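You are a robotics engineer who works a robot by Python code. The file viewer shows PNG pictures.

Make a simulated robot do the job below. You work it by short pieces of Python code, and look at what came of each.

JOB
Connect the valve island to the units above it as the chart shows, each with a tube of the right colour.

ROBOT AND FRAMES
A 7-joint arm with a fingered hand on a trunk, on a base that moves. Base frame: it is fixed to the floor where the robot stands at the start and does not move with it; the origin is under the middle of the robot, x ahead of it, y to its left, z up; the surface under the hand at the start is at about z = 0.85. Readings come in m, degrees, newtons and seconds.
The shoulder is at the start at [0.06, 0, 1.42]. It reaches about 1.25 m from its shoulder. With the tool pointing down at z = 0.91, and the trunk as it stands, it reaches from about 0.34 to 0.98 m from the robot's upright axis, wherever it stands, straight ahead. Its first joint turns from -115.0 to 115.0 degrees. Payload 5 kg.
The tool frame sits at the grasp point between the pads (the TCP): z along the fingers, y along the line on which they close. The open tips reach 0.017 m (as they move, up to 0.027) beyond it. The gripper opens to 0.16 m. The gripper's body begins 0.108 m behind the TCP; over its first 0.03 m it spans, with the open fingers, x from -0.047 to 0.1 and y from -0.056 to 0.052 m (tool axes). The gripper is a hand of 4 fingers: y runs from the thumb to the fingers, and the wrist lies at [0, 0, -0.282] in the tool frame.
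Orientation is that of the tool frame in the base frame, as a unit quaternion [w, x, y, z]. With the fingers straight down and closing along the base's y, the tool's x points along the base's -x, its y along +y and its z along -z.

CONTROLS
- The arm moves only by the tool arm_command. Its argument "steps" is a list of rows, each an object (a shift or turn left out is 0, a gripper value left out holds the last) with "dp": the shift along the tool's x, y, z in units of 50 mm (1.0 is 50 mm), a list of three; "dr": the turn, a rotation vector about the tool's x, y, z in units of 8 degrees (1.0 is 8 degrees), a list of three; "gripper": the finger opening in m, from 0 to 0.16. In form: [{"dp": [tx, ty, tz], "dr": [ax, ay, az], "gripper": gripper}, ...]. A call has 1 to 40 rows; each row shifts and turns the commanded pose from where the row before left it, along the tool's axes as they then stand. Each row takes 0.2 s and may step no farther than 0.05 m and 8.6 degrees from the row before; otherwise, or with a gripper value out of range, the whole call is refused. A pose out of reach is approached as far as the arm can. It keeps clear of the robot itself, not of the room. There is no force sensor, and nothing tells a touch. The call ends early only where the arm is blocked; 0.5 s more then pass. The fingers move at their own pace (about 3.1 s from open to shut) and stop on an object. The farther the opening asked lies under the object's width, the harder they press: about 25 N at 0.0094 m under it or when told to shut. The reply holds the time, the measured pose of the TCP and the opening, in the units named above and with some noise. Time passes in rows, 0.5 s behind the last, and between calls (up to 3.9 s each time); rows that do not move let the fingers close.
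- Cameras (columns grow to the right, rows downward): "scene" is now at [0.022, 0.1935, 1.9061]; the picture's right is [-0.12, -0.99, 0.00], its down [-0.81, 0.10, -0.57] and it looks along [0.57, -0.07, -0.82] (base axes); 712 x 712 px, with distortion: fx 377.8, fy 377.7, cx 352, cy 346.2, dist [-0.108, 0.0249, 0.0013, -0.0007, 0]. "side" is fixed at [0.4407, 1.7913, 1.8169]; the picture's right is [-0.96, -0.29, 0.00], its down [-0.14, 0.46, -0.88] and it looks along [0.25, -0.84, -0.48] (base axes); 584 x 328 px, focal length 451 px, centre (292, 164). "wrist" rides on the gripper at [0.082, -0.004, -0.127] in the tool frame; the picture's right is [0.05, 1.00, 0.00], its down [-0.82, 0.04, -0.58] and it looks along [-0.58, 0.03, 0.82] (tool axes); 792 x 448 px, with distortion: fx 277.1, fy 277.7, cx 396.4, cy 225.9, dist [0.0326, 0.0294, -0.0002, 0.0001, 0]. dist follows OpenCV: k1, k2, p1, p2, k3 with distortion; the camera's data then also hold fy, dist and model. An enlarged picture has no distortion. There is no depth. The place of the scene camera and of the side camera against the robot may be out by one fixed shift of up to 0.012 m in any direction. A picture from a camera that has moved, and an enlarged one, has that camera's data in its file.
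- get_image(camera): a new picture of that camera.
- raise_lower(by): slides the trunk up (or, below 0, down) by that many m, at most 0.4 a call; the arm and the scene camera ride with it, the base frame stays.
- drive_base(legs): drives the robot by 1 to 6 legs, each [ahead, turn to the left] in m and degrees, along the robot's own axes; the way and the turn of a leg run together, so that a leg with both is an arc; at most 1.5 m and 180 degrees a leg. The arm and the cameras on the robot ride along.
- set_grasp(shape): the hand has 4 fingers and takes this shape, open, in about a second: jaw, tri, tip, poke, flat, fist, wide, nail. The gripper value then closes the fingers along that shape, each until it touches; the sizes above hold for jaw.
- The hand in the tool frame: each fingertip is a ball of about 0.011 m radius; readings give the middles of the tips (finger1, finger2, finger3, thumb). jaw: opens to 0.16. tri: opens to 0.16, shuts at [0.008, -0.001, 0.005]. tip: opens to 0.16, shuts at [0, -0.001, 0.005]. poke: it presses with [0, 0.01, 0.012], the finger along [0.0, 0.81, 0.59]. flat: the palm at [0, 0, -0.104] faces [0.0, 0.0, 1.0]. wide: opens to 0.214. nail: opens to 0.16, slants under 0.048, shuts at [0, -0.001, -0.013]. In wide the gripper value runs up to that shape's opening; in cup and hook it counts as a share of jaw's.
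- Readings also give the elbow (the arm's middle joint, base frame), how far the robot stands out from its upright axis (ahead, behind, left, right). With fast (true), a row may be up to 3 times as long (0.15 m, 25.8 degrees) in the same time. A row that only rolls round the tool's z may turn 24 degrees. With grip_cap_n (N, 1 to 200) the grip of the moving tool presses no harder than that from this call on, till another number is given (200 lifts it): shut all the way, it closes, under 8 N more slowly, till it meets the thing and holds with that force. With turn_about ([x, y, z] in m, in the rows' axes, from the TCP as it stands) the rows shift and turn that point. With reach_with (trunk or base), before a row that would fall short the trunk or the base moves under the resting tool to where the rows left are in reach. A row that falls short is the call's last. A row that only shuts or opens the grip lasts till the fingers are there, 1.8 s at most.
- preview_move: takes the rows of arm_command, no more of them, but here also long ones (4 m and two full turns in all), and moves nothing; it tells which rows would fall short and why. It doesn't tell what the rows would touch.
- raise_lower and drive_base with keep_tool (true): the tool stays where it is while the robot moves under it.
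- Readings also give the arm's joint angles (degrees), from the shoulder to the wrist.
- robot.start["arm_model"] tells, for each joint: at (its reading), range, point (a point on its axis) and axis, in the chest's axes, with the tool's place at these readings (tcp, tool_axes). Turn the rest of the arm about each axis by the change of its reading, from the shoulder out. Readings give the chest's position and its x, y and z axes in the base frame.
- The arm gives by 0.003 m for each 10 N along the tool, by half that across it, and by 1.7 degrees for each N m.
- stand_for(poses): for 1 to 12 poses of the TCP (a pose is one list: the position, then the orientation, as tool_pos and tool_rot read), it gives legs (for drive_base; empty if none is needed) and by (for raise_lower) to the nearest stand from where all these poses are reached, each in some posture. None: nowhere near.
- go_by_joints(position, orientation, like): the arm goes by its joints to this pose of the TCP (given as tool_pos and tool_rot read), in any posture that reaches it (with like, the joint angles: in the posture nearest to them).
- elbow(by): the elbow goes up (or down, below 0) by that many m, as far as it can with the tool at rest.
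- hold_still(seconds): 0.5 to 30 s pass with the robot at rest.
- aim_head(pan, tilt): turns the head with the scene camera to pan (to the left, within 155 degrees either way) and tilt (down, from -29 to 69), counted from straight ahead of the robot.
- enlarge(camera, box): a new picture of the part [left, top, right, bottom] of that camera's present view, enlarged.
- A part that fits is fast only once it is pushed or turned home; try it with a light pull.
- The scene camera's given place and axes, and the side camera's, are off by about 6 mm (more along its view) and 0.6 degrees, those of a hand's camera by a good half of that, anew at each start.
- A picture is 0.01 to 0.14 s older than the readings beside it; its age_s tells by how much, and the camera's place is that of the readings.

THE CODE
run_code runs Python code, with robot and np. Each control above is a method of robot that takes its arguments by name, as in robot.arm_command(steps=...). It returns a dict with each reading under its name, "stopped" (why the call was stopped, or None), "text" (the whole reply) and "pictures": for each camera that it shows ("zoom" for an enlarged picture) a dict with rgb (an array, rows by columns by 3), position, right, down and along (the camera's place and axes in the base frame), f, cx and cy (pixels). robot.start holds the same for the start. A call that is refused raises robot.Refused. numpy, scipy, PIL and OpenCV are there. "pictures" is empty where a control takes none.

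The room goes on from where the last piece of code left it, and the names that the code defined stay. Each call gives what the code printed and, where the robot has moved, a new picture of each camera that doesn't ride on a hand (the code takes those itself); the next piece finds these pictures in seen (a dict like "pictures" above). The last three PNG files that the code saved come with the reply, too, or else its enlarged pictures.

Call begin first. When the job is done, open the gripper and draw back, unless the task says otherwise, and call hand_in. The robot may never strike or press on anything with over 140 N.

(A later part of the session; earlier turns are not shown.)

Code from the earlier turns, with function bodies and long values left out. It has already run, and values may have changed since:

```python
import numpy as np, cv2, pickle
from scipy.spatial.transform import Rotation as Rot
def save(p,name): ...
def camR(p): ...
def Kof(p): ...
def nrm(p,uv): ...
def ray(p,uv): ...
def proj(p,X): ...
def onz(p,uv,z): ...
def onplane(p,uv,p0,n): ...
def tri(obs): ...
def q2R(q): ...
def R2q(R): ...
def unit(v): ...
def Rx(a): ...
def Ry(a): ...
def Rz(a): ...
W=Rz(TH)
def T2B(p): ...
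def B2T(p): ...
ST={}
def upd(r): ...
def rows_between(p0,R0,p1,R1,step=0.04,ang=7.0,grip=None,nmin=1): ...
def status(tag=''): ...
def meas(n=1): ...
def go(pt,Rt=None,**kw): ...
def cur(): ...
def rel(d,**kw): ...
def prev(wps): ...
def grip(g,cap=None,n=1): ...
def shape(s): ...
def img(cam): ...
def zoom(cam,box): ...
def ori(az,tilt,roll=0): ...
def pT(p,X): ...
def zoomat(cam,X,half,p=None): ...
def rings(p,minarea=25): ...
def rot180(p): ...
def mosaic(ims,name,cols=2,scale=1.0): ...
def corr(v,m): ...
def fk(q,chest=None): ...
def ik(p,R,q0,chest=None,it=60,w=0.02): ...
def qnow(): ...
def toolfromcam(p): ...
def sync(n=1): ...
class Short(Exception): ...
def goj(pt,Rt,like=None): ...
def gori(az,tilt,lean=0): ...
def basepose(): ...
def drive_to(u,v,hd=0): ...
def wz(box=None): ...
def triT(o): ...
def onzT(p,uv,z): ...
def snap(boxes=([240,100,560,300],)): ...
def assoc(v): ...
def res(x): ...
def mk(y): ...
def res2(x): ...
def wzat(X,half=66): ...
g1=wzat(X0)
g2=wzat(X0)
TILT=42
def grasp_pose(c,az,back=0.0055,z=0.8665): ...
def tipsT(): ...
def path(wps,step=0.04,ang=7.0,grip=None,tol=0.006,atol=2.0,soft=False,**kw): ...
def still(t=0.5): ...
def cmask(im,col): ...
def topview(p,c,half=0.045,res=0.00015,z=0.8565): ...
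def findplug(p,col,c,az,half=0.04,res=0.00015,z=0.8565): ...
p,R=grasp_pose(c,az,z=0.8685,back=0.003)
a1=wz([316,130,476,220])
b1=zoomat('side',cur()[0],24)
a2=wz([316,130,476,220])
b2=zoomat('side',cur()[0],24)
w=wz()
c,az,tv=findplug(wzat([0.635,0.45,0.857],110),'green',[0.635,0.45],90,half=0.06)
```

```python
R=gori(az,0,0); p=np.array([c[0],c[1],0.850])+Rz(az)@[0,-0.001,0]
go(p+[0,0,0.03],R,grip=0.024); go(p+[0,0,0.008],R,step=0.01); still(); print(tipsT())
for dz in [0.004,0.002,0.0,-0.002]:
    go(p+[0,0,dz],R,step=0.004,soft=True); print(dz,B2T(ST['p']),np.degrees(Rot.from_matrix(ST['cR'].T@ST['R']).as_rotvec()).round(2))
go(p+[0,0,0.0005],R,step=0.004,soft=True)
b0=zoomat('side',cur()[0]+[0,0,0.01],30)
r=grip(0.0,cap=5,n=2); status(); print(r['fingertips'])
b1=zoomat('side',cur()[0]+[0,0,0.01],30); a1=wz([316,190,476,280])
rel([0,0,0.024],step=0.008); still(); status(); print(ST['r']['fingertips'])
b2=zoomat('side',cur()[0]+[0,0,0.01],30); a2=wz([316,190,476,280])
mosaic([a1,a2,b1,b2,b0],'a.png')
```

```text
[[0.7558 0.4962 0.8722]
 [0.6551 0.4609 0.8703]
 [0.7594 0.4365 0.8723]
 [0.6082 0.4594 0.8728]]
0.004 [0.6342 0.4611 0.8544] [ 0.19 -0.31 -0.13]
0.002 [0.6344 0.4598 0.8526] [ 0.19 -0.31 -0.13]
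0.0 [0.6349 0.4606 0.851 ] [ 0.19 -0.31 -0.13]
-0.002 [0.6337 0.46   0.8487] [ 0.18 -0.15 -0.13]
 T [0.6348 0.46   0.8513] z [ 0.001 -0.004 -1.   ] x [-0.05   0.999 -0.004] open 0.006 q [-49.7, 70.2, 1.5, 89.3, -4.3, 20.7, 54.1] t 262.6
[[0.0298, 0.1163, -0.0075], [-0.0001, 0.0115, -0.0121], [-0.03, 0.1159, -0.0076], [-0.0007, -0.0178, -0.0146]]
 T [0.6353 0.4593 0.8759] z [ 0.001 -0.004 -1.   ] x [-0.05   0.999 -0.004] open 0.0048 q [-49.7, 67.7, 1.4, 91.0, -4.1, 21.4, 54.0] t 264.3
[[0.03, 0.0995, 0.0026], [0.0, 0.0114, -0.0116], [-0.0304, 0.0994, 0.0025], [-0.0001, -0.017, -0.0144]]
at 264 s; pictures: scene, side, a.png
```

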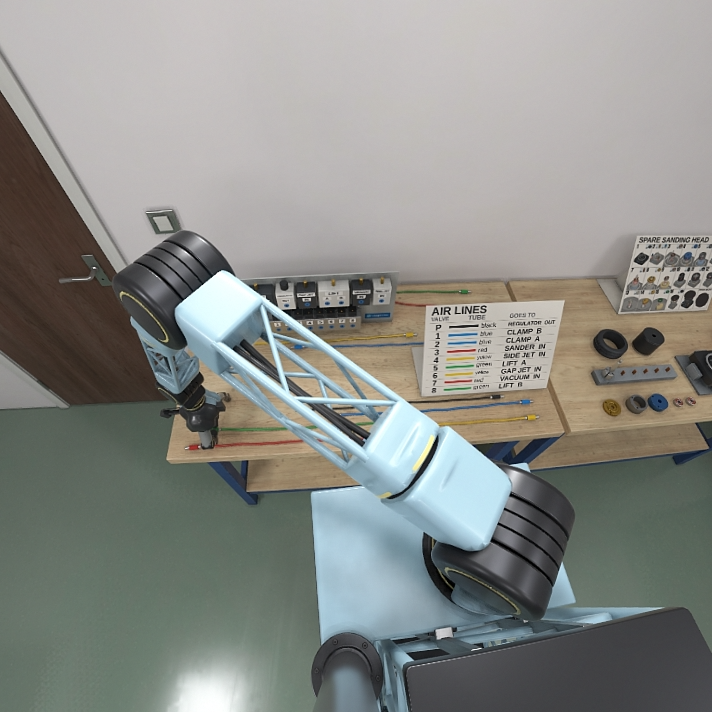

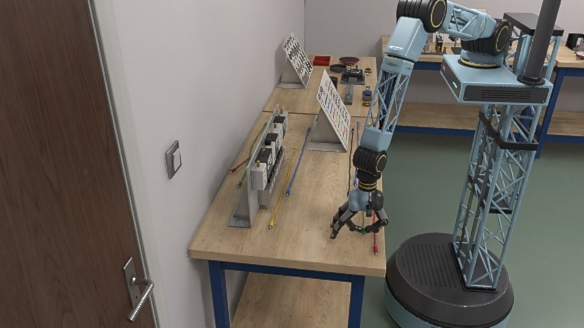

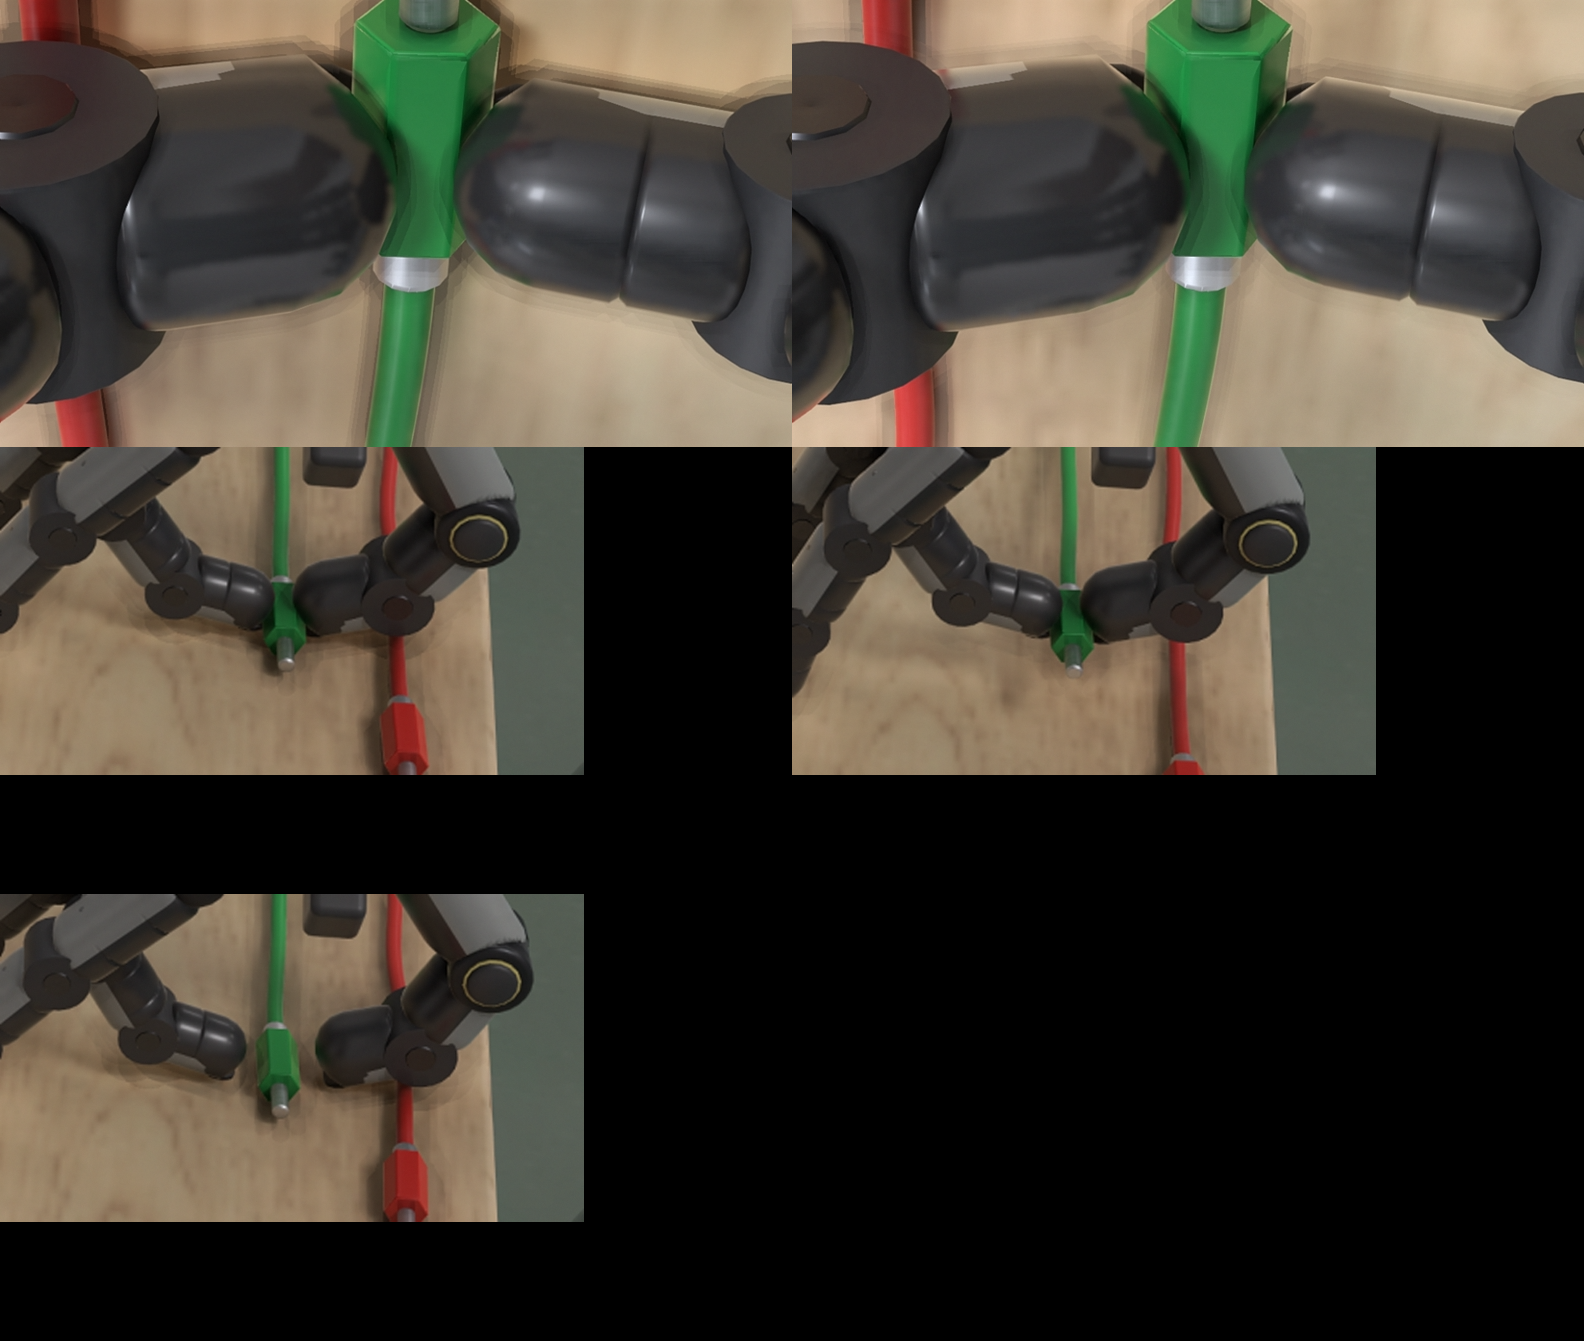

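```python
rel([0.01,0.03,0.10],step=0.012); still(); status(); print(ST['r']['fingertips'])
a=zoom('scene',[150,330,450,480]); b=zoom('side',[300,120,420,260]); a2=wz([316,190,476,280])
save(a,'a.png'); mosaic([b,a2],'b.png')
```

```text
T [0.646  0.4896 0.9768] z [ 0.001 -0.004 -1.   ] x [-0.05   0.999 -0.004] open 0.0048 q [-50.4, 59.5, 1.7, 91.0, -3.3, 29.6, 54.0] t 267.0
[[0.03, 0.0995, 0.0026], [0.0, 0.0114, -0.0116], [-0.0304, 0.0994, 0.0025], [-0.0001, -0.017, -0.0144]]
at 267 s; pictures: scene, side, a.png, b.png
```

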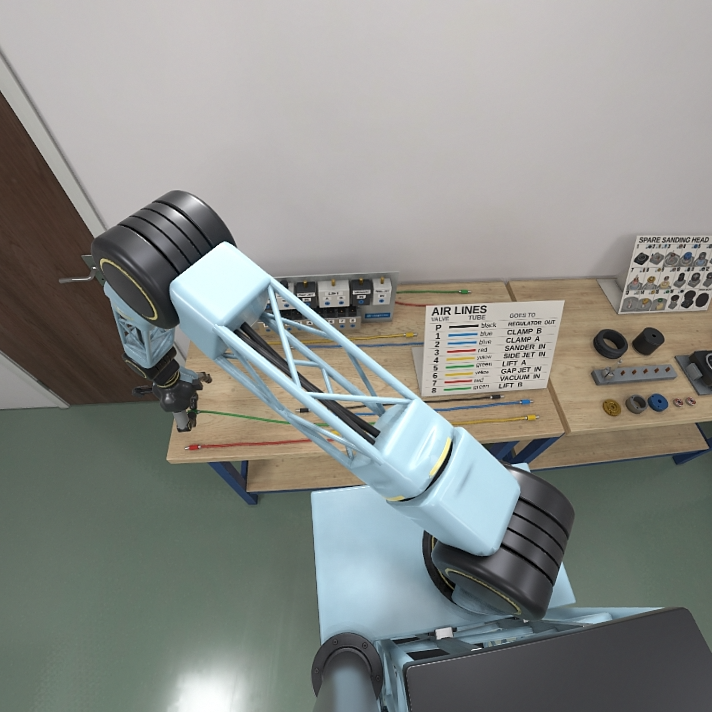

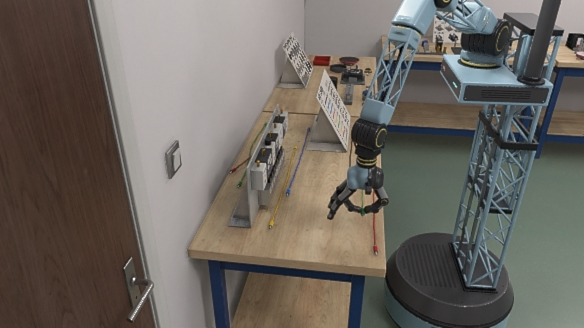

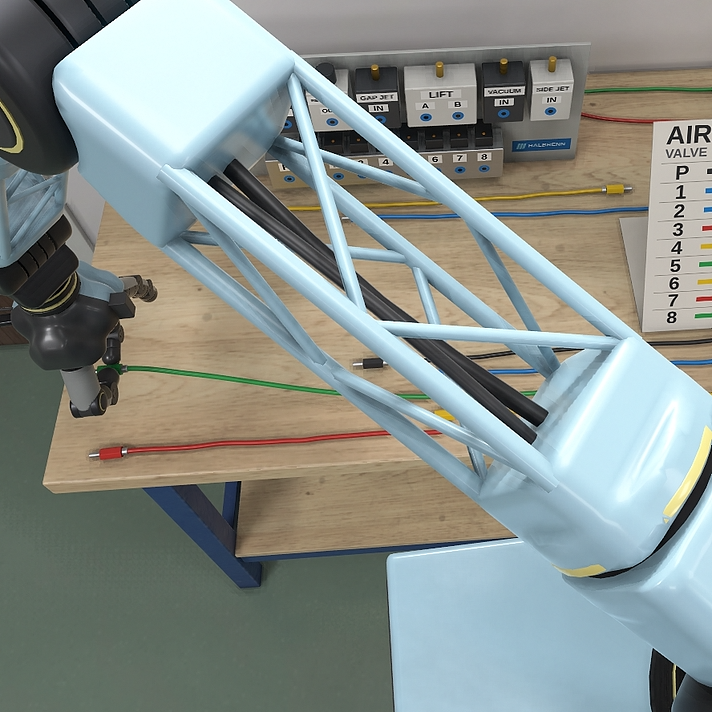

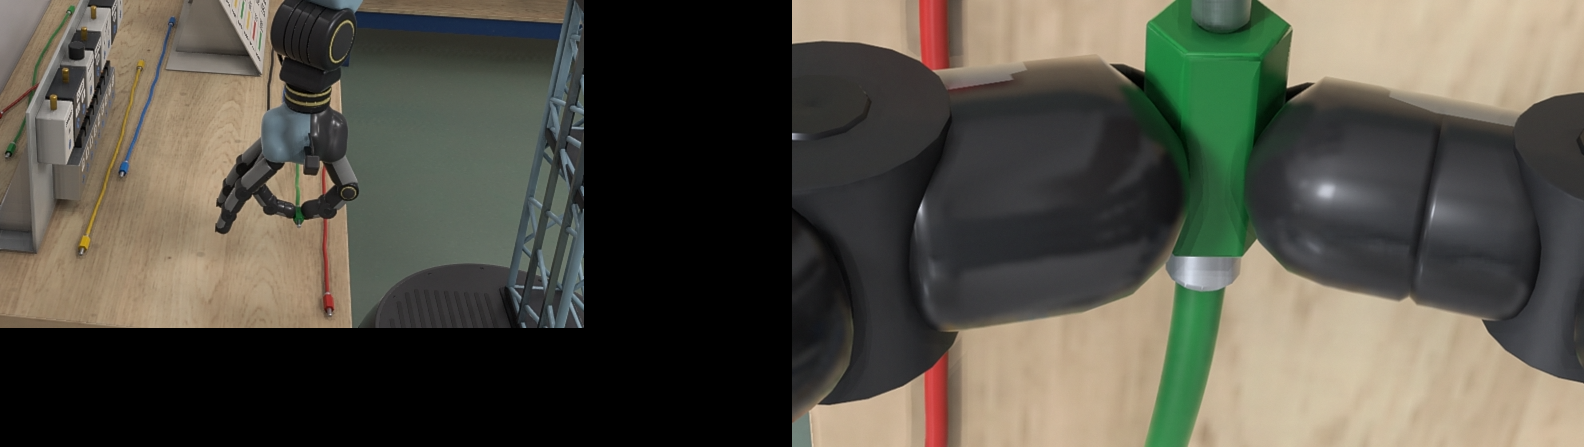

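```python
path([([0.665,0.58,0.92],gori(90,0,7)),([0.665,0.612,0.865],gori(90,0,7))],step=0.015)
go([0.665,0.612,0.856],None,step=0.004,soft=True); still(); status(); print(tipsT())
b0=zoomat('side',cur()[0]+[0,0,0.01],30)
grip(0.012,n=1); grip(0.028,n=1); still()
b1=zoomat('side',cur()[0]+[0,0,0.01],30)
rel([0,0,0.05],step=0.01); shape('tip')
go([0.665,0.60,0.91],gori(90,42,8),grip=0.04); still()
a=wzat([0.665,0.612,0.857],90); b2=zoomat('side',[0.665,0.612,0.857],30); s_=zoomat('scene',[0.665,0.58,0.857],40)
mosaic([b0,b1,a,b2],'a.png'); save(s_,'b.png')
```

```text
T [0.6635 0.6139 0.857 ] z [ 0.125  0.002 -0.992] x [-0.005  1.     0.002] open 0.0046 q [-60.1, 78.6, -4.9, 64.5, -2.7, 33.5, 63.9] t 271.7
[[0.7624 0.6444 0.8669]
 [0.6734 0.6139 0.8699]
 [0.7626 0.584  0.8669]
 [0.6448 0.6136 0.8692]]
at 279 s; pictures: scene, side, a.png, b.png
```

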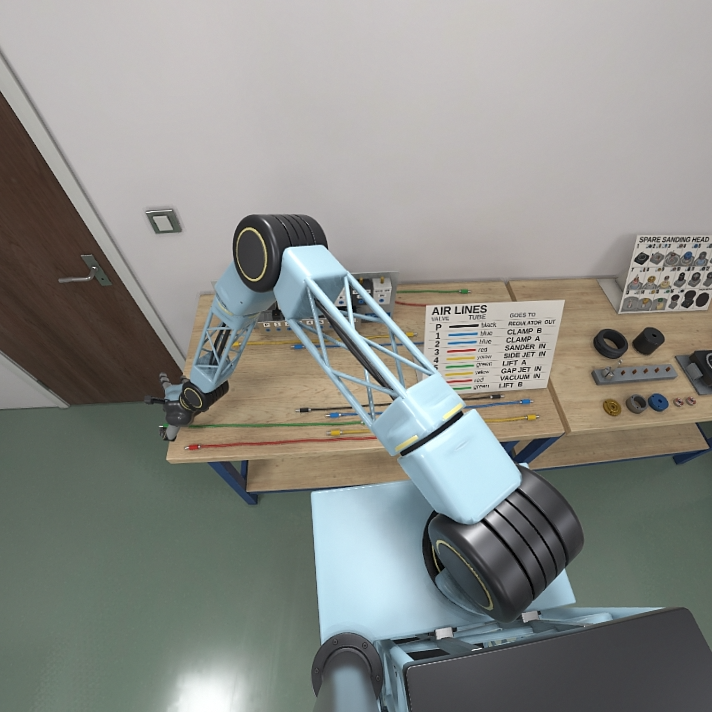

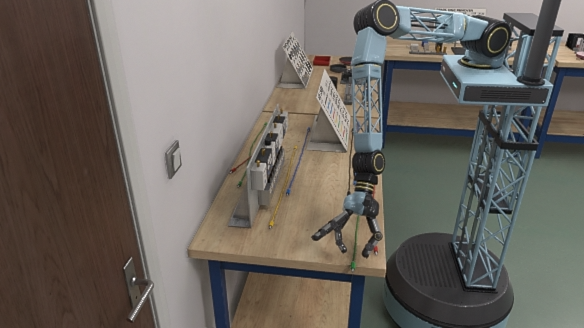

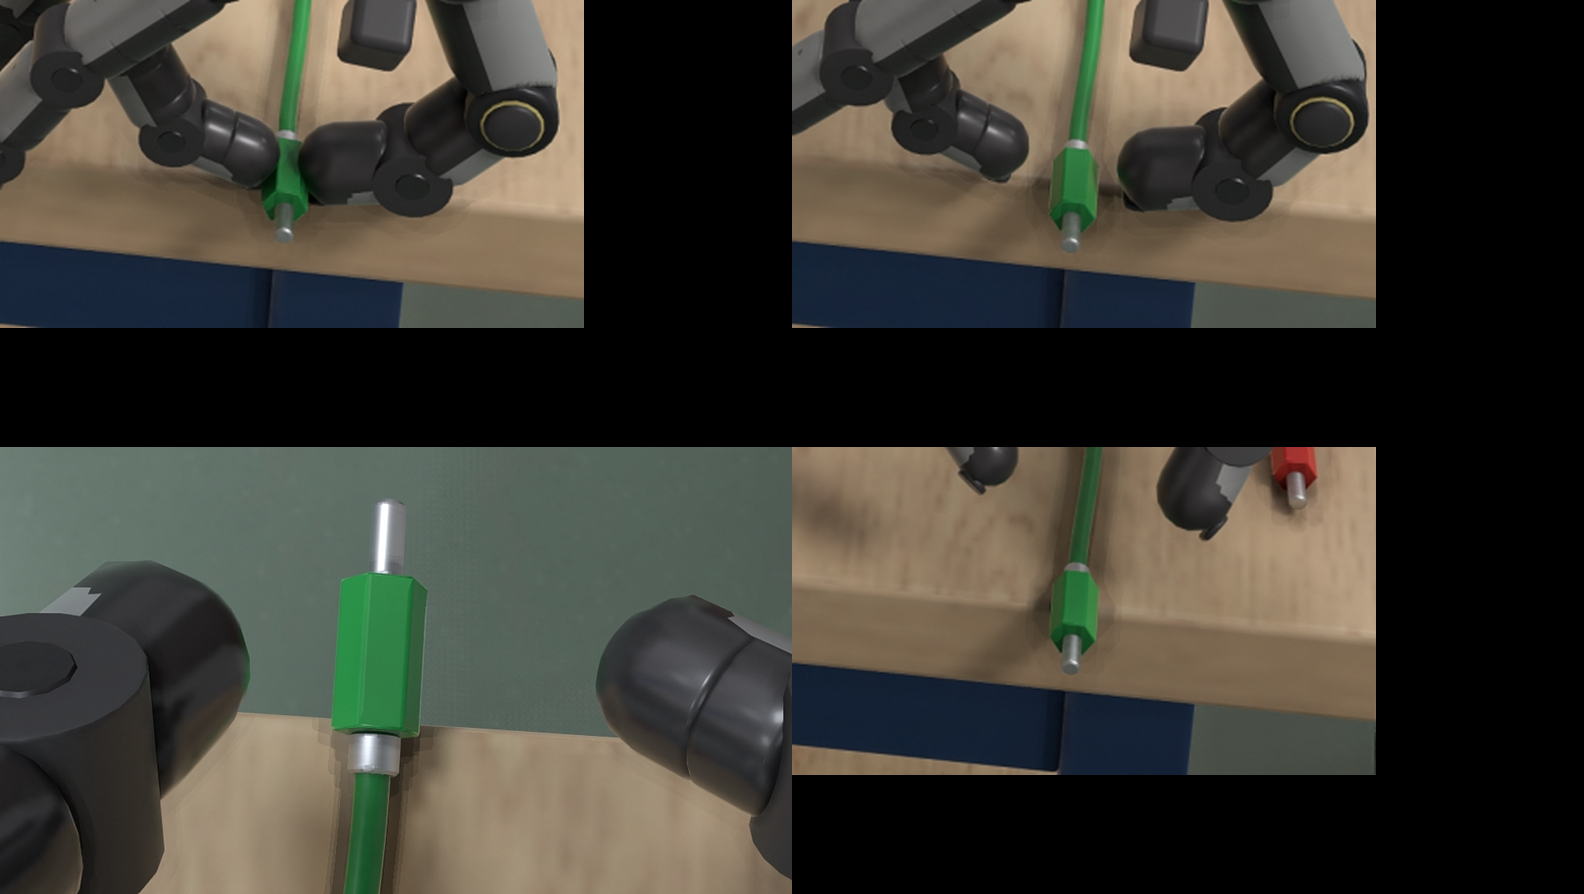

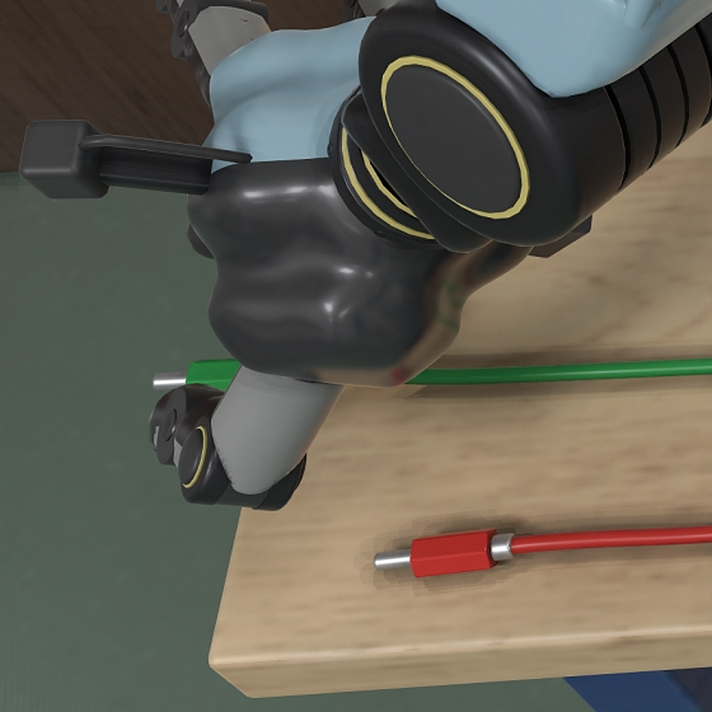

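```python
lib6=r'''
from scipy.optimize import least_squares
from scipy.ndimage import map_coordinates, gaussian_filter
from scipy.spatial import ConvexHull
DIM=dict(L=0.026,Rh=0.00745,Ls=0.013,rs=0.0024,Lc=0.0062,rc=0.0043)
def parts(D=None):
    D=D or DIM
    def ring(x,r,n,ph=0):
        a=np.arange(n)*2*np.pi/n+ph; return np.c_[np.full(n,x),r*np.cos(a),r*np.sin(a)]
    h=D['L']/2; b=0.0004
    hexp=np.vstack([ring(-h,D['Rh']-b,6),ring(-h+b,D['Rh'],6),ring(h-b,D['Rh'],6),ring(h,D['Rh']-b,6)])
    stem=np.vstack([ring(h,D['rs'],32),ring(h+D['Ls']-0.0008,D['rs'],32),ring(h+D['Ls'],D['rs']-0.0007,32)])
    col=np.vstack([ring(-h,D['rc'],32),ring(-h-D['Lc']+0.0004,D['rc'],32),ring(-h-D['Lc'],D['rc']-0.0004,32)])
    return [hexp,stem,col]
def plugR(az,pitch,roll): return Rz(az)@Ry(-pitch)@Rx(roll)     # pitch>0: stem up
def angs(R):
    d=R[:,0]; az=np.degrees(np.arctan2(d[1],d[0])); pt=np.degrees(np.arcsin(d[2])); M=plugR(az,pt,0).T@R
    return np.array([az,pt,(np.degrees(np.arctan2(M[2,1],M[1,1]))+30)%60-30])
def pj(p,X):
    Xc=(X@W.T-p['position'])@camR(p); return np.c_[Xc[:,0]/Xc[:,2]*p['f']+p['cx'],Xc[:,1]/Xc[:,2]*p['f']+p['cy']]
def samples(p,c,R,D=None,ds=3.0,use=(0,1,2)):
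    P=parts(D); uv=[pj(p,c+a@R.T) for a in P]; hv=[ConvexHull(a).vertices for a in uv]
    polys=[a[h].astype(np.float32) for a,h in zip(uv,hv)]; out=[]; H,Wd=p['rgb'].shape[:2]
    for k in use:
        h=hv[k]; a=uv[k][h]; b=np.roll(a,-1,0); ln=np.linalg.norm(b-a,axis=1); cum=np.r_[0,np.cumsum(ln)]; cen=a.mean(0)
        for s in np.arange(0,cum[-1],ds):
            i=min(np.searchsorted(cum,s,side='right')-1,len(a)-1); t=(s-cum[i])/max(ln[i],1e-9); x=a[i]+t*(b[i]-a[i])
            if not(6<x[0]<Wd-7 and 6<x[1]<H-7): continue
            if any(j!=k and cv2.pointPolygonTest(polys[j],(float(x[0]),float(x[1])),True)>-2.5 for j in range(3)): continue
            if 'occ' in p and p['occ'][int(x[1]),int(x[0])]: continue
            n=np.array([b[i][1]-a[i][1],a[i][0]-b[i][0]])/max(ln[i],1e-9)
            if n@(x-cen)<0: n=-n
            if k==2:
                ax=unit(pj(p,np.array([c+R[:,0]*0.01]))[0]-pj(p,np.array([c]))[0])
                if abs(n@ax)>0.5: continue
            out.append((k,h[i],h[(i+1)%len(h)],t,n[0],n[1]))
    return np.array(out)
def spos(p,c,R,S,D=None):
    P=parts(D); X=np.zeros((len(S),3))
    for k in range(3):
        m=S[:,0]==k
        if m.any(): t=S[m,3:4]; X[m]=P[k][S[m,1].astype(int)]*(1-t)+P[k][S[m,2].astype(int)]*t
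    return pj(p,c+X@R.T)
def cscore(im,col):
    r,g,b=[im[...,i] for i in range(3)]; s=r+g+b+25
    if col=='green': return (g-np.maximum(r,b))/s*3
    if col=='red': return (r-np.maximum(g,b))/s*2.2
    if col=='blue': return (b-r)/s*2.5
    if col=='yellow': return ((r+g)/2-b)/s*3.5
    if col=='black': return -np.log(s)*0.7
def edges(p,uv,S,col,win):
    if '_f' not in p:
        p['_f']=gaussian_filter(p['rgb'].astype(float),(0.7,0.7,0))
    t=np.arange(-win-1.5,win+1.51,0.5); xs=uv[:,0:1]+S[:,4:5]*t; ys=uv[:,1:2]+S[:,5:6]*t
    prof=np.stack([map_coordinates(p['_f'][...,i],[ys,xs],order=1,mode='nearest') for i in range(3)],-1)
    dr=np.linalg.norm(prof[:,6:]-prof[:,:-6],axis=-1)/(prof[:,3:-3].mean(-1)+60)
    cs=cscore(prof,col); dc=np.maximum(cs[:,:-6]-cs[:,6:],0)
    warm=(prof[...,0]-prof[...,2])/(prof.sum(-1)+25)*4; dw=np.abs(warm[:,6:]-warm[:,:-6])
    sc=np.where(S[:,0:1]==0,np.sqrt(dc*(dr+0.05)),0.6*dr+dw); tt=t[3:-3]
    sw=sc*np.exp(-0.5*(tt/(win*1.2))**2); i=np.clip(sw.argmax(1),1,len(tt)-2); j=np.arange(len(i))
    a,b,c_=sc[j,i-1],sc[j,i],sc[j,i+1]; den=a-2*b+c_; off=np.where(den<-1e-9,np.clip(0.5*(a-c_)/np.where(den<-1e-9,den,-1),-1,1),0)
    return tt[i]+off*0.5,b
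def fitplug(ps,c0,R0,col,wins=(12,8,5,3,3,2),sig=(0.004,0.15),D=None,free=(),wts=None,verbose=True):
    c,R=np.array(c0,float),R0.copy(); D=dict(D or DIM)
    for win in wins:
        data=[]
        for ip,p in enumerate(ps):
            ppm=p['f']/np.linalg.norm(T2B(c)-p['position'])/1000; w_=max(2.0,win*min(1,ppm/8))
            S=samples(p,c,R,D,ds=3.0 if ppm>4 else 2.0)
            if len(S)==0: continue
            uv=spos(p,c,R,S,D); off,st=edges(p,uv,S,col,w_); ok=st>0.10
            data.append((p,S[ok],(uv+S[:,4:6]*off[:,None])[ok],1 if wts is None else wts[ip]))
        def f(x):
            c1=c+x[:3]; R1=R@Rot.from_rotvec(x[3:6]).as_matrix(); D1=dict(D)
            for i,k in enumerate(free): D1[k]=D[k]+x[6+i]
            r=[w*((spos(p,c1,R1,S,D1)-e)*S[:,4:6]).sum(1) for p,S,e,w in data]
            rv=Rot.from_matrix(R0.T@R1).as_rotvec()
            return np.concatenate(r+[(c1-c0)/sig[0],rv/sig[1]*[0.3,1,1]])
        s=least_squares(f,np.zeros(6+len(free)),x_scale=[.001]*3+[.05]*3+[.001]*len(free),loss='cauchy',f_scale=max(0.6,win/5),max_nfev=15)
        c=c+s.x[:3]; R=R@Rot.from_rotvec(s.x[3:6]).as_matrix()
        for i,k in enumerate(free): D[k]+=s.x[6+i]
    r=s.fun[:-6]; inl=np.abs(r)<1.2
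    if verbose: print('fit c',c,'az,pitch,roll',angs(R).round(1),'n',len(r),'inl',round(inl.mean(),2),'rms',round(float(np.sqrt(np.mean(r[inl]**2))),2))
    return dict(c=c,R=R,D=D,inl=inl.sum(),n=len(r),tip=c+R[:,0]*(D['L']/2+D['Ls']))
def overlay(p,F,extra=()):
    im=p['rgb'].copy(); S=samples(p,F['c'],F['R'],F.get('D'),ds=5)
    if len(S):
        for x,y in spos(p,F['c'],F['R'],S,F.get('D')): cv2.circle(im,(int(round(x*8)),int(round(y*8))),7,(255,0,255),-1,cv2.LINE_AA,3)
    for X in extra:
        x,y=pj(p,np.array([X]))[0]; cv2.drawMarker(im,(int(round(x)),int(round(y))),(0,255,255),cv2.MARKER_CROSS,9,1)
    return im
'''
open('lib6.py','w').write(lib6); exec(lib6)
for g in (g1,g2):
    F=fitplug([g],[0.6368,0.4275,0.8565],plugR(90,0,0),'green')
F=fitplug([g1,g2],[0.6368,0.4275,0.8565],plugR(90,0,0),'green',free=tuple(DIM)); print(F['D'])
F2=fitplug([a],[0.66,0.614,0.855],plugR(90,-3,0),'green',wins=(25,15,8,5,3,3,2))
mosaic([overlay(g1,F),overlay(g2,F),overlay(a,F2)],'a.png')
```

```text
fit c [0.6372 0.4276 0.8564] az,pitch,roll [88.9  4.   9.6] n 255 inl 0.62 rms 0.63
fit c [0.6364 0.4326 0.8497] az,pitch,roll [90.   4.9 -0.2] n 191 inl 0.81 rms 0.44
fit c [0.637  0.4271 0.8572] az,pitch,roll [89.8  0.5  3.3] n 105 inl 0.87 rms 0.3
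{'L': np.float64(0.025270243404649857), 'Rh': np.float64(0.007262144364594127), 'Ls': np.float64(0.00705293058410026), 'rs': np.float64(-0.07584180518758209), 'Lc': np.float64(-0.012959213728472908), 'rc': np.float64(0.004709691817262728)}
fit c [0.6624 0.6148 0.8541] az,pitch,roll [88.7 -1.9  3.8] n 169 inl 0.82 rms 0.37
at 279 s; pictures: a.png
```

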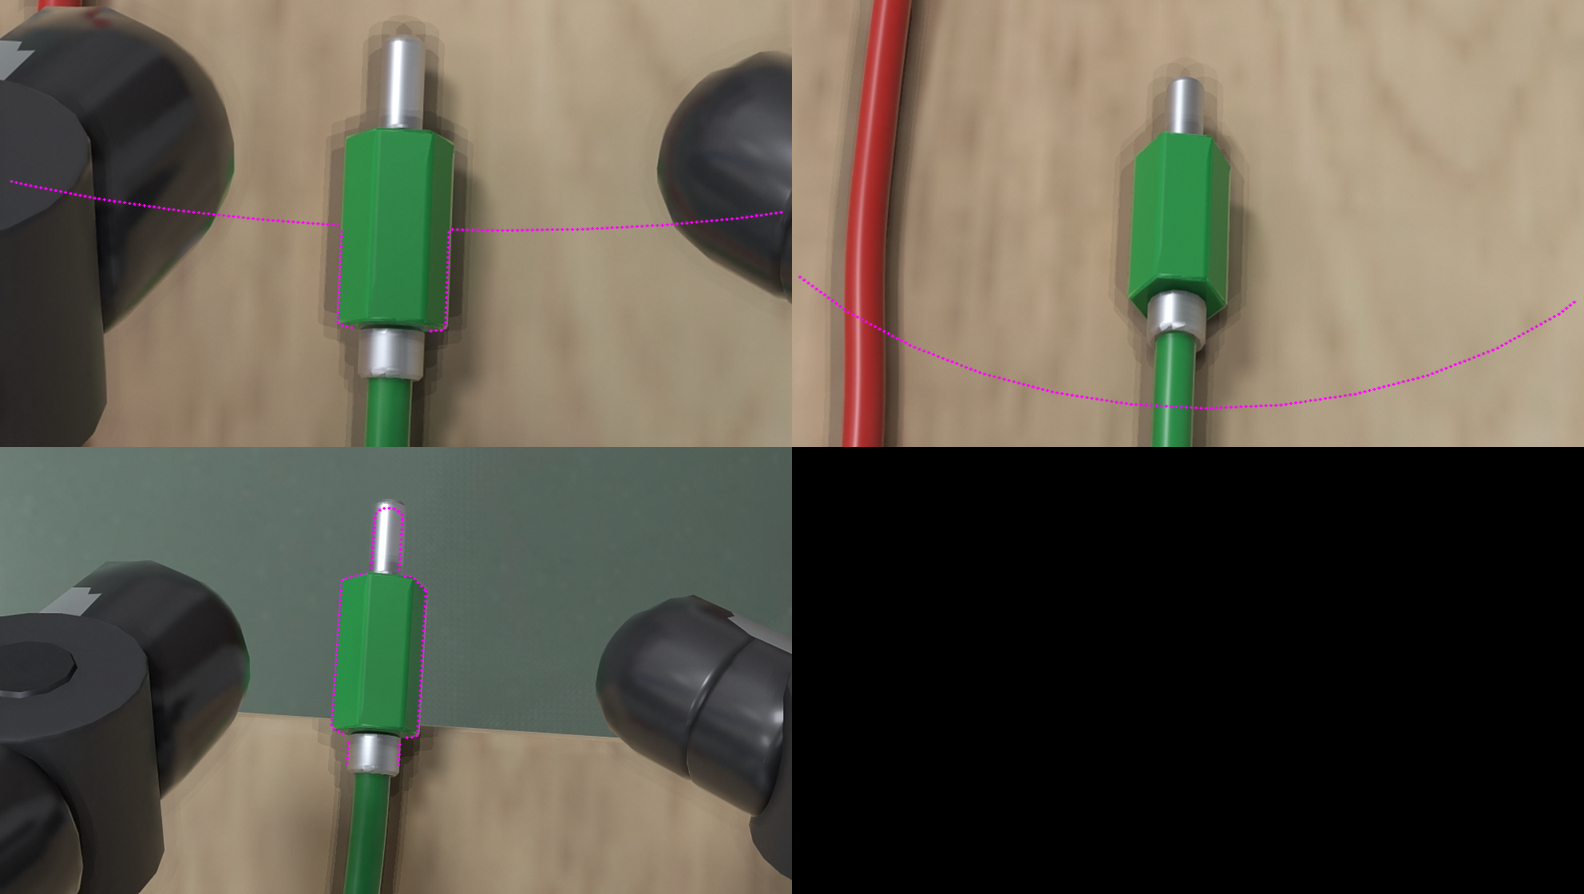

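```python
X=np.array([0.6624,0.6148,0.854]); pv=[a]
for pp,RR in [([0.662,0.60,0.885],gori(90,30,8)),([0.662,0.585,0.885],gori(90,60,12)),([0.655,0.60,0.895],gori(90,42,30)),([0.662,0.625,0.885],gori(90,5,8))]:
    go(pp,RR,grip=0.07); still(); pv.append(wzat(X+[0,0.003,0],76))
go([0.662,0.60,0.89],gori(90,42,8),grip=0.04)
src=open('lib6.py').read().replace("return np.concatenate(r+[(c1-c0)/sig[0],rv/sig[1]*[0.3,1,1]])","return np.concatenate(r+[[(D1[k]-DIM[k])/0.0007 for k in free],(c1-c0)/sig[0],rv/sig[1]*[0.3,1,1]])")
open('lib6.py','w').write(src); exec(src)
DIM.update(Ls=0.0142,L=0.0255,Rh=0.0073)
Fs=[fitplug([g],X,plugR(89,-3,3),'green',wins=(20,12,8,5,3,3,2)) for g in pv]
mosaic([overlay(g,F) for g,F in zip(pv,Fs)],'a.png')
```

```text
fit c [0.662  0.6141 0.8578] az,pitch,roll [87.4 -3.7  4.3] n 193 inl 0.64 rms 0.6
fit c [0.6611 0.6143 0.8565] az,pitch,roll [86.9 -5.1  2.9] n 277 inl 0.57 rms 0.63
fit c [0.6615 0.6137 0.8592] az,pitch,roll [88.8 -1.1 -0.2] n 206 inl 0.9 rms 0.32
fit c [0.6607 0.614  0.8584] az,pitch,roll [88.6 -0.8 -0.9] n 201 inl 0.97 rms 0.23
fit c [0.6618 0.6159 0.8579] az,pitch,roll [89.5  0.6  0.7] n 229 inl 0.89 rms 0.53
at 291 s; pictures: scene, side, a.png
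```

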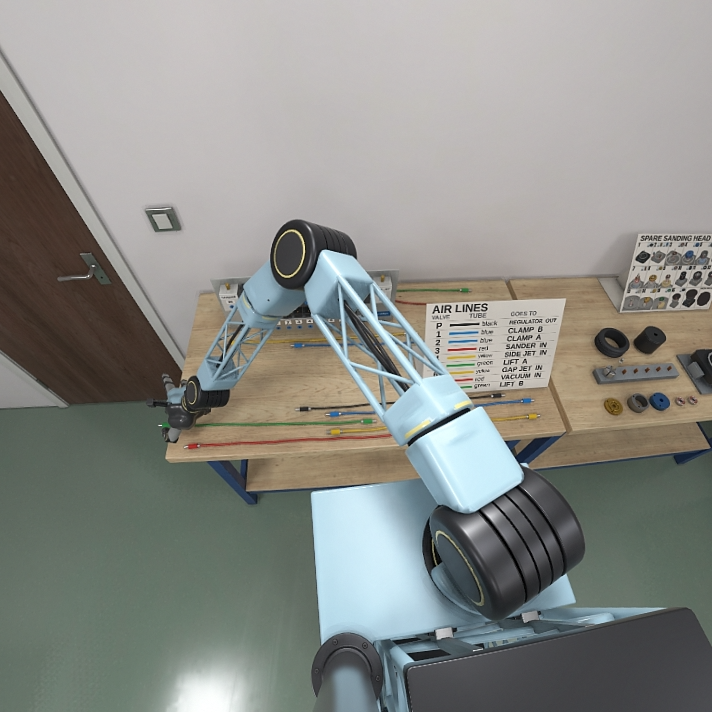

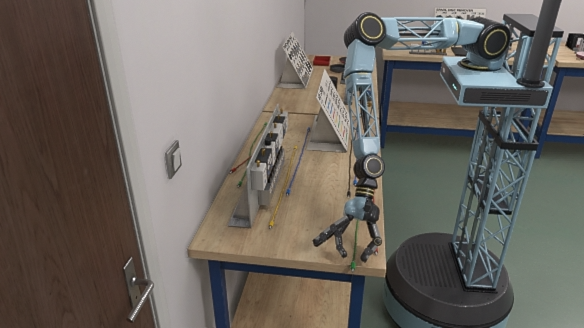

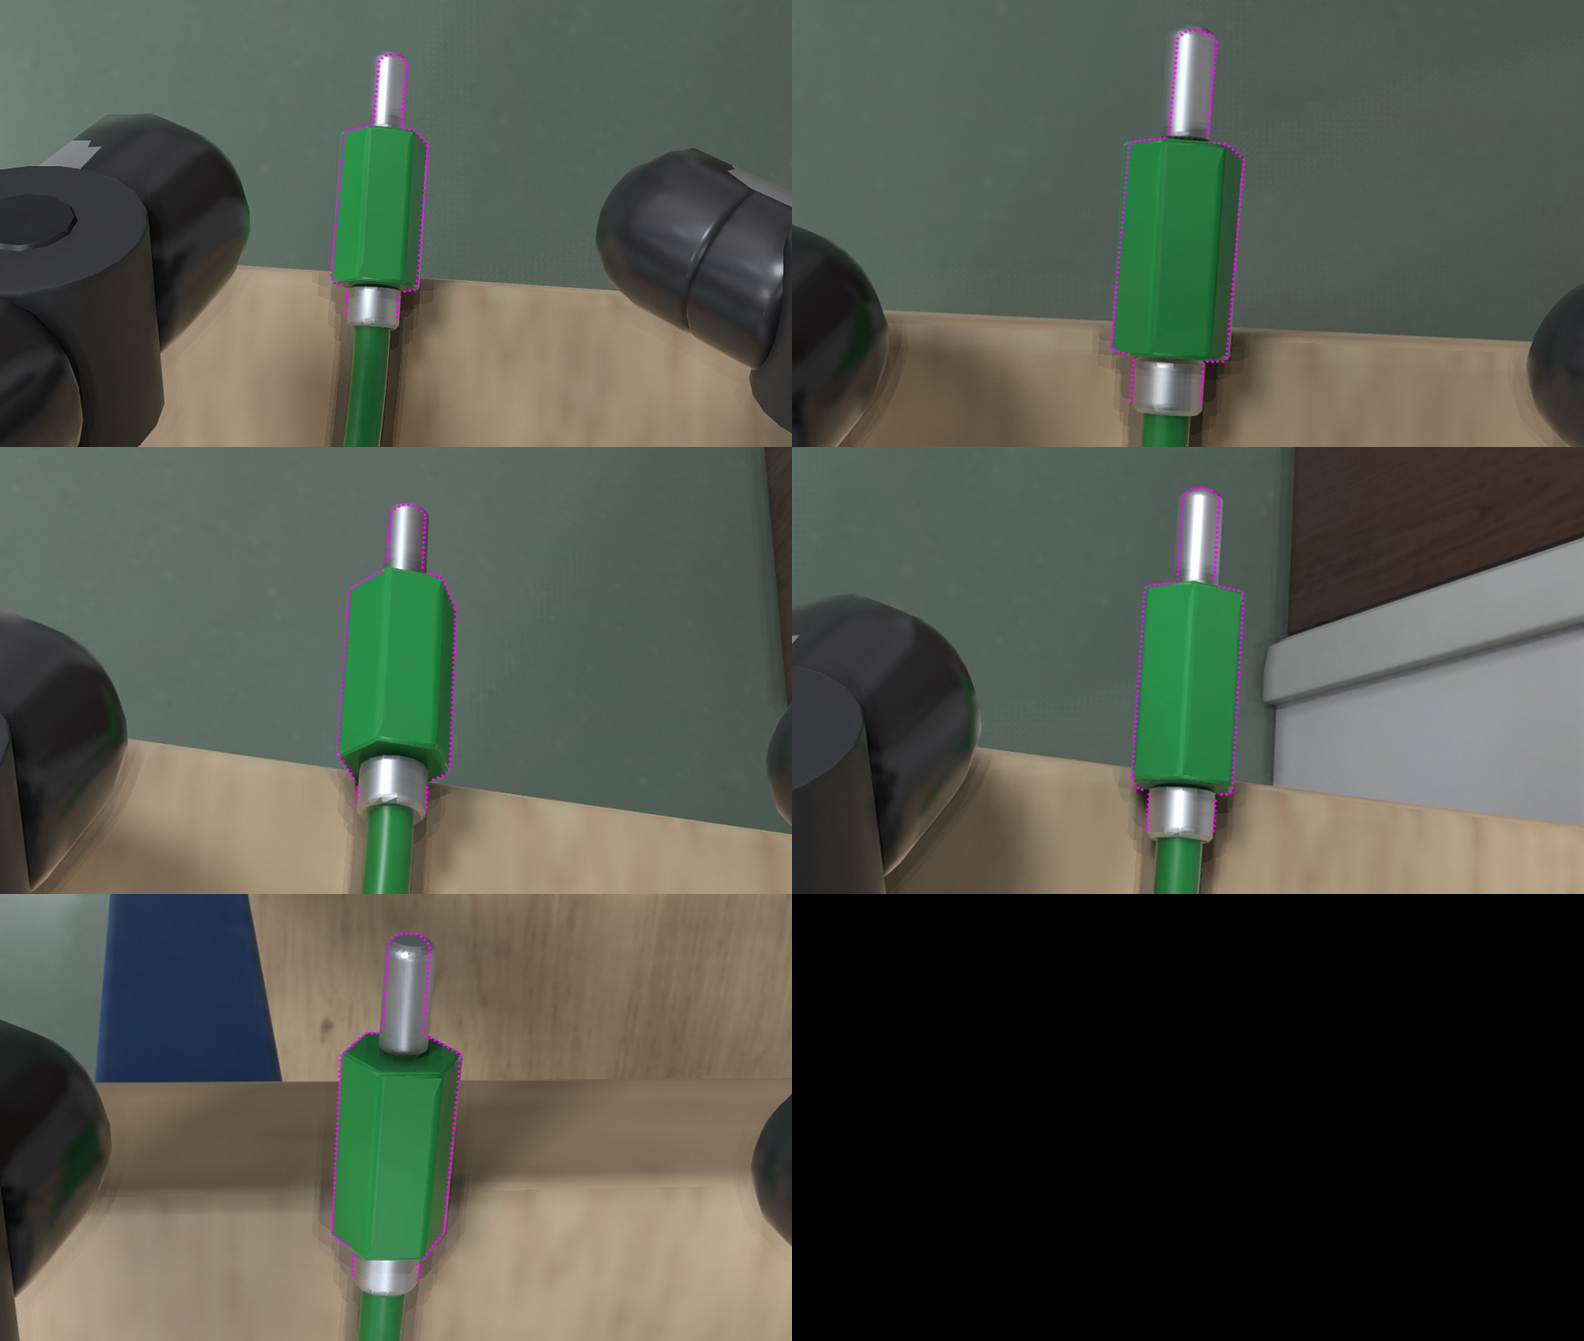

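```python
src=open('lib6.py').read()
src=src.replace("sc=np.where(S[:,0:1]==0,np.sqrt(dc*(dr+0.05)),0.6*dr+dw); tt=t[3:-3]",
"""wide=np.linalg.norm(np.gradient(gaussian_filter(prof,(0,7,0),mode='nearest'),axis=1),axis=-1)[:,3:-3]*6/(prof[:,3:-3].mean(-1)+60)
    ch=prof/(prof.sum(-1,keepdims=True)+25); dch=np.linalg.norm(ch[:,6:]-ch[:,:-6],axis=-1)*6
    sc=np.where(S[:,0:1]==0,np.sqrt(dc*(dr+0.05)),0.6*np.maximum(dr-0.8*wide,0)+dch); tt=t[3:-3]""")
open('lib6.py','w').write(src); exec(src)
DIM.update(Ls=0.0142,L=0.0257,Rh=0.00735,rs=0.00265,rc=0.0044)
keys=['L','Rh','Ls','rs','rc']
c=np.array([0.6613,0.6143,0.857]); R=plugR(89,-1,0); dt=np.zeros((len(pv),3)); D=dict(DIM)
for i,g in enumerate(pv):
    F=fitplug([g],c,R,'green',wins=(12,8,5,3),sig=(0.002,0.01),verbose=False); dt[i]=F['c']-c
for win in (6,4,3,3,2):
    data=[]
    for g,d in zip(pv,dt):
        S=samples(g,c+d,R,D); uv=spos(g,c+d,R,S,D); off,st=edges(g,uv,S,'green',win); ok=st>0.08; data.append((g,S[ok],(uv+S[:,4:6]*off[:,None])[ok]))
    def f(x):
        D1=dict(D); D1.update({k:D[k]+x[6+i] for i,k in enumerate(keys)}); R1=R@Rot.from_rotvec(x[3:6]).as_matrix(); d1=dt+x[11:].reshape(-1,3)
        return np.concatenate([((spos(g,c+x[:3]+d,R1,S,D1)-e)*S[:,4:6]).sum(1) for (g,S,e),d in zip(data,d1)]+[np.repeat(d1.ravel()/0.0006*0.3,10)])
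    s=least_squares(f,np.zeros(11+3*len(pv)),x_scale=0.001,loss='cauchy',f_scale=0.8,max_nfev=20)
    c=c+s.x[:3]; R=R@Rot.from_rotvec(s.x[3:6]).as_matrix(); dt=dt+s.x[11:].reshape(-1,3); D.update({k:D[k]+s.x[6+i] for i,k in enumerate(keys)})
print(c,angs(R),{k:round(float(v),5) for k,v in D.items()}); print(dt*1000)
DIM.update(D)
Fs=[fitplug([g],c,R,'green',wins=(12,8,5,3,3,2)) for g in pv]
for g in (g1,g2): F=fitplug([g],[0.6368,0.4275,0.8565],plugR(90,0,0),'green')
```

```text
[0.6618 0.6146 0.8562] [88.9094 -0.3301  0.0323] {'L': 0.02578, 'Rh': 0.00737, 'Ls': 0.01391, 'rs': 0.00299, 'Lc': 0.0062, 'rc': 0.00436}
[[ 0.5354  0.0093 -1.0635]
 [-0.6097 -0.2174 -0.9118]
 [ 0.1663  0.2477  1.1389]
 [-0.5029 -0.4314  1.0828]
 [ 0.3617  0.3857 -0.0728]]
fit c [0.6622 0.6144 0.856 ] az,pitch,roll [88.9 -0.7  3.4] n 191 inl 0.94 rms 0.48
fit c [0.661  0.6143 0.8564] az,pitch,roll [88.9 -0.7  3.1] n 260 inl 0.93 rms 0.43
fit c [0.6619 0.6148 0.8574] az,pitch,roll [89.  -0.5 -0.7] n 208 inl 0.99 rms 0.24
fit c [0.6615 0.6143 0.8568] az,pitch,roll [89.2  0.3 -0.9] n 245 inl 0.98 rms 0.27
fit c [0.6621 0.6149 0.8559] az,pitch,roll [88.7 -0.6  0.5] n 251 inl 0.95 rms 0.38
fit c [0.6372 0.4277 0.8553] az,pitch,roll [89.2 -3.4  5.6] n 242 inl 0.96 rms 0.45
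fit c [0.6362 0.4298 0.8534] az,pitch,roll [89.7  0.5  2. ] n 190 inl 0.94 rms 0.45
at 291 s; pictures: none, as the robot has not moved
```

```python
DIM.update(L=0.0258,Rh=0.00738,Ls=0.014,rs=0.003,rc=0.0044)
GT=np.array([0,0,0.005])
def midgrasp(c,az,pitch,along=-0.0055,lean=9,tilt=None):
    Rp=plugR(az,pitch,0); R=Rp@Rx(-lean)@ori(0,TILT if tilt is None else tilt,0)
    return np.array(c)+Rp[:,0]*along-R@GT,R
p,R=midgrasp(c,88.9,-0.4,along=0.005)
go(p+[0,0.004,0.015],R,grip=0.024,step=0.01); go(p,R,step=0.004); still(); status(); print(tipsT())
b0=zoomat('side',c,24)
r=grip(0.005,cap=10,n=2); still(); status(); print(ST['r']['fingertips'])
b1=zoomat('side',c,24); a1=wz([316,140,476,230])
rel([0,0.018,0.0],step=0.005); still(); status(); print(ST['r']['fingertips'])
a2=wz([316,140,476,230])
mosaic([a1,a2,b0,b1],'a.png')
```

```text
T [0.661  0.6154 0.8612] z [ 0.129  0.659 -0.741] x [-0.092  0.752  0.653] open 0.0255 q [-23.0, 83.3, 35.9, 90.3, 4.3, -18.7, 15.2] t 293.7
[[0.7804 0.6263 0.912 ]
 [0.6831 0.6189 0.8607]
 [0.7822 0.5814 0.8692]
 [0.6371 0.6186 0.8534]]
 T [0.6611 0.6153 0.8617] z [ 0.136  0.656 -0.742] x [-0.098  0.754  0.649] open 0.0104 q [-23.3, 83.1, 35.6, 90.4, 4.4, -19.2, 15.1] t 296.0
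[[0.03, 0.0965, 0.004], [-0.0008, 0.0159, 0.0061], [-0.0298, 0.103, 0.0009], [0.0002, -0.0168, 0.0038]]
 T [0.6614 0.635  0.8606] z [ 0.131  0.659 -0.74 ] x [-0.101  0.752  0.651] open 0.0104 q [-25.2, 83.4, 35.3, 87.8, 5.4, -17.6, 15.2] t 298.0
[[0.0308, 0.0953, 0.0041], [-0.0003, 0.0148, 0.0057], [-0.0306, 0.0954, 0.004], [0.0002, -0.0168, 0.0038]]
at 298 s; pictures: scene, side, a.png
```

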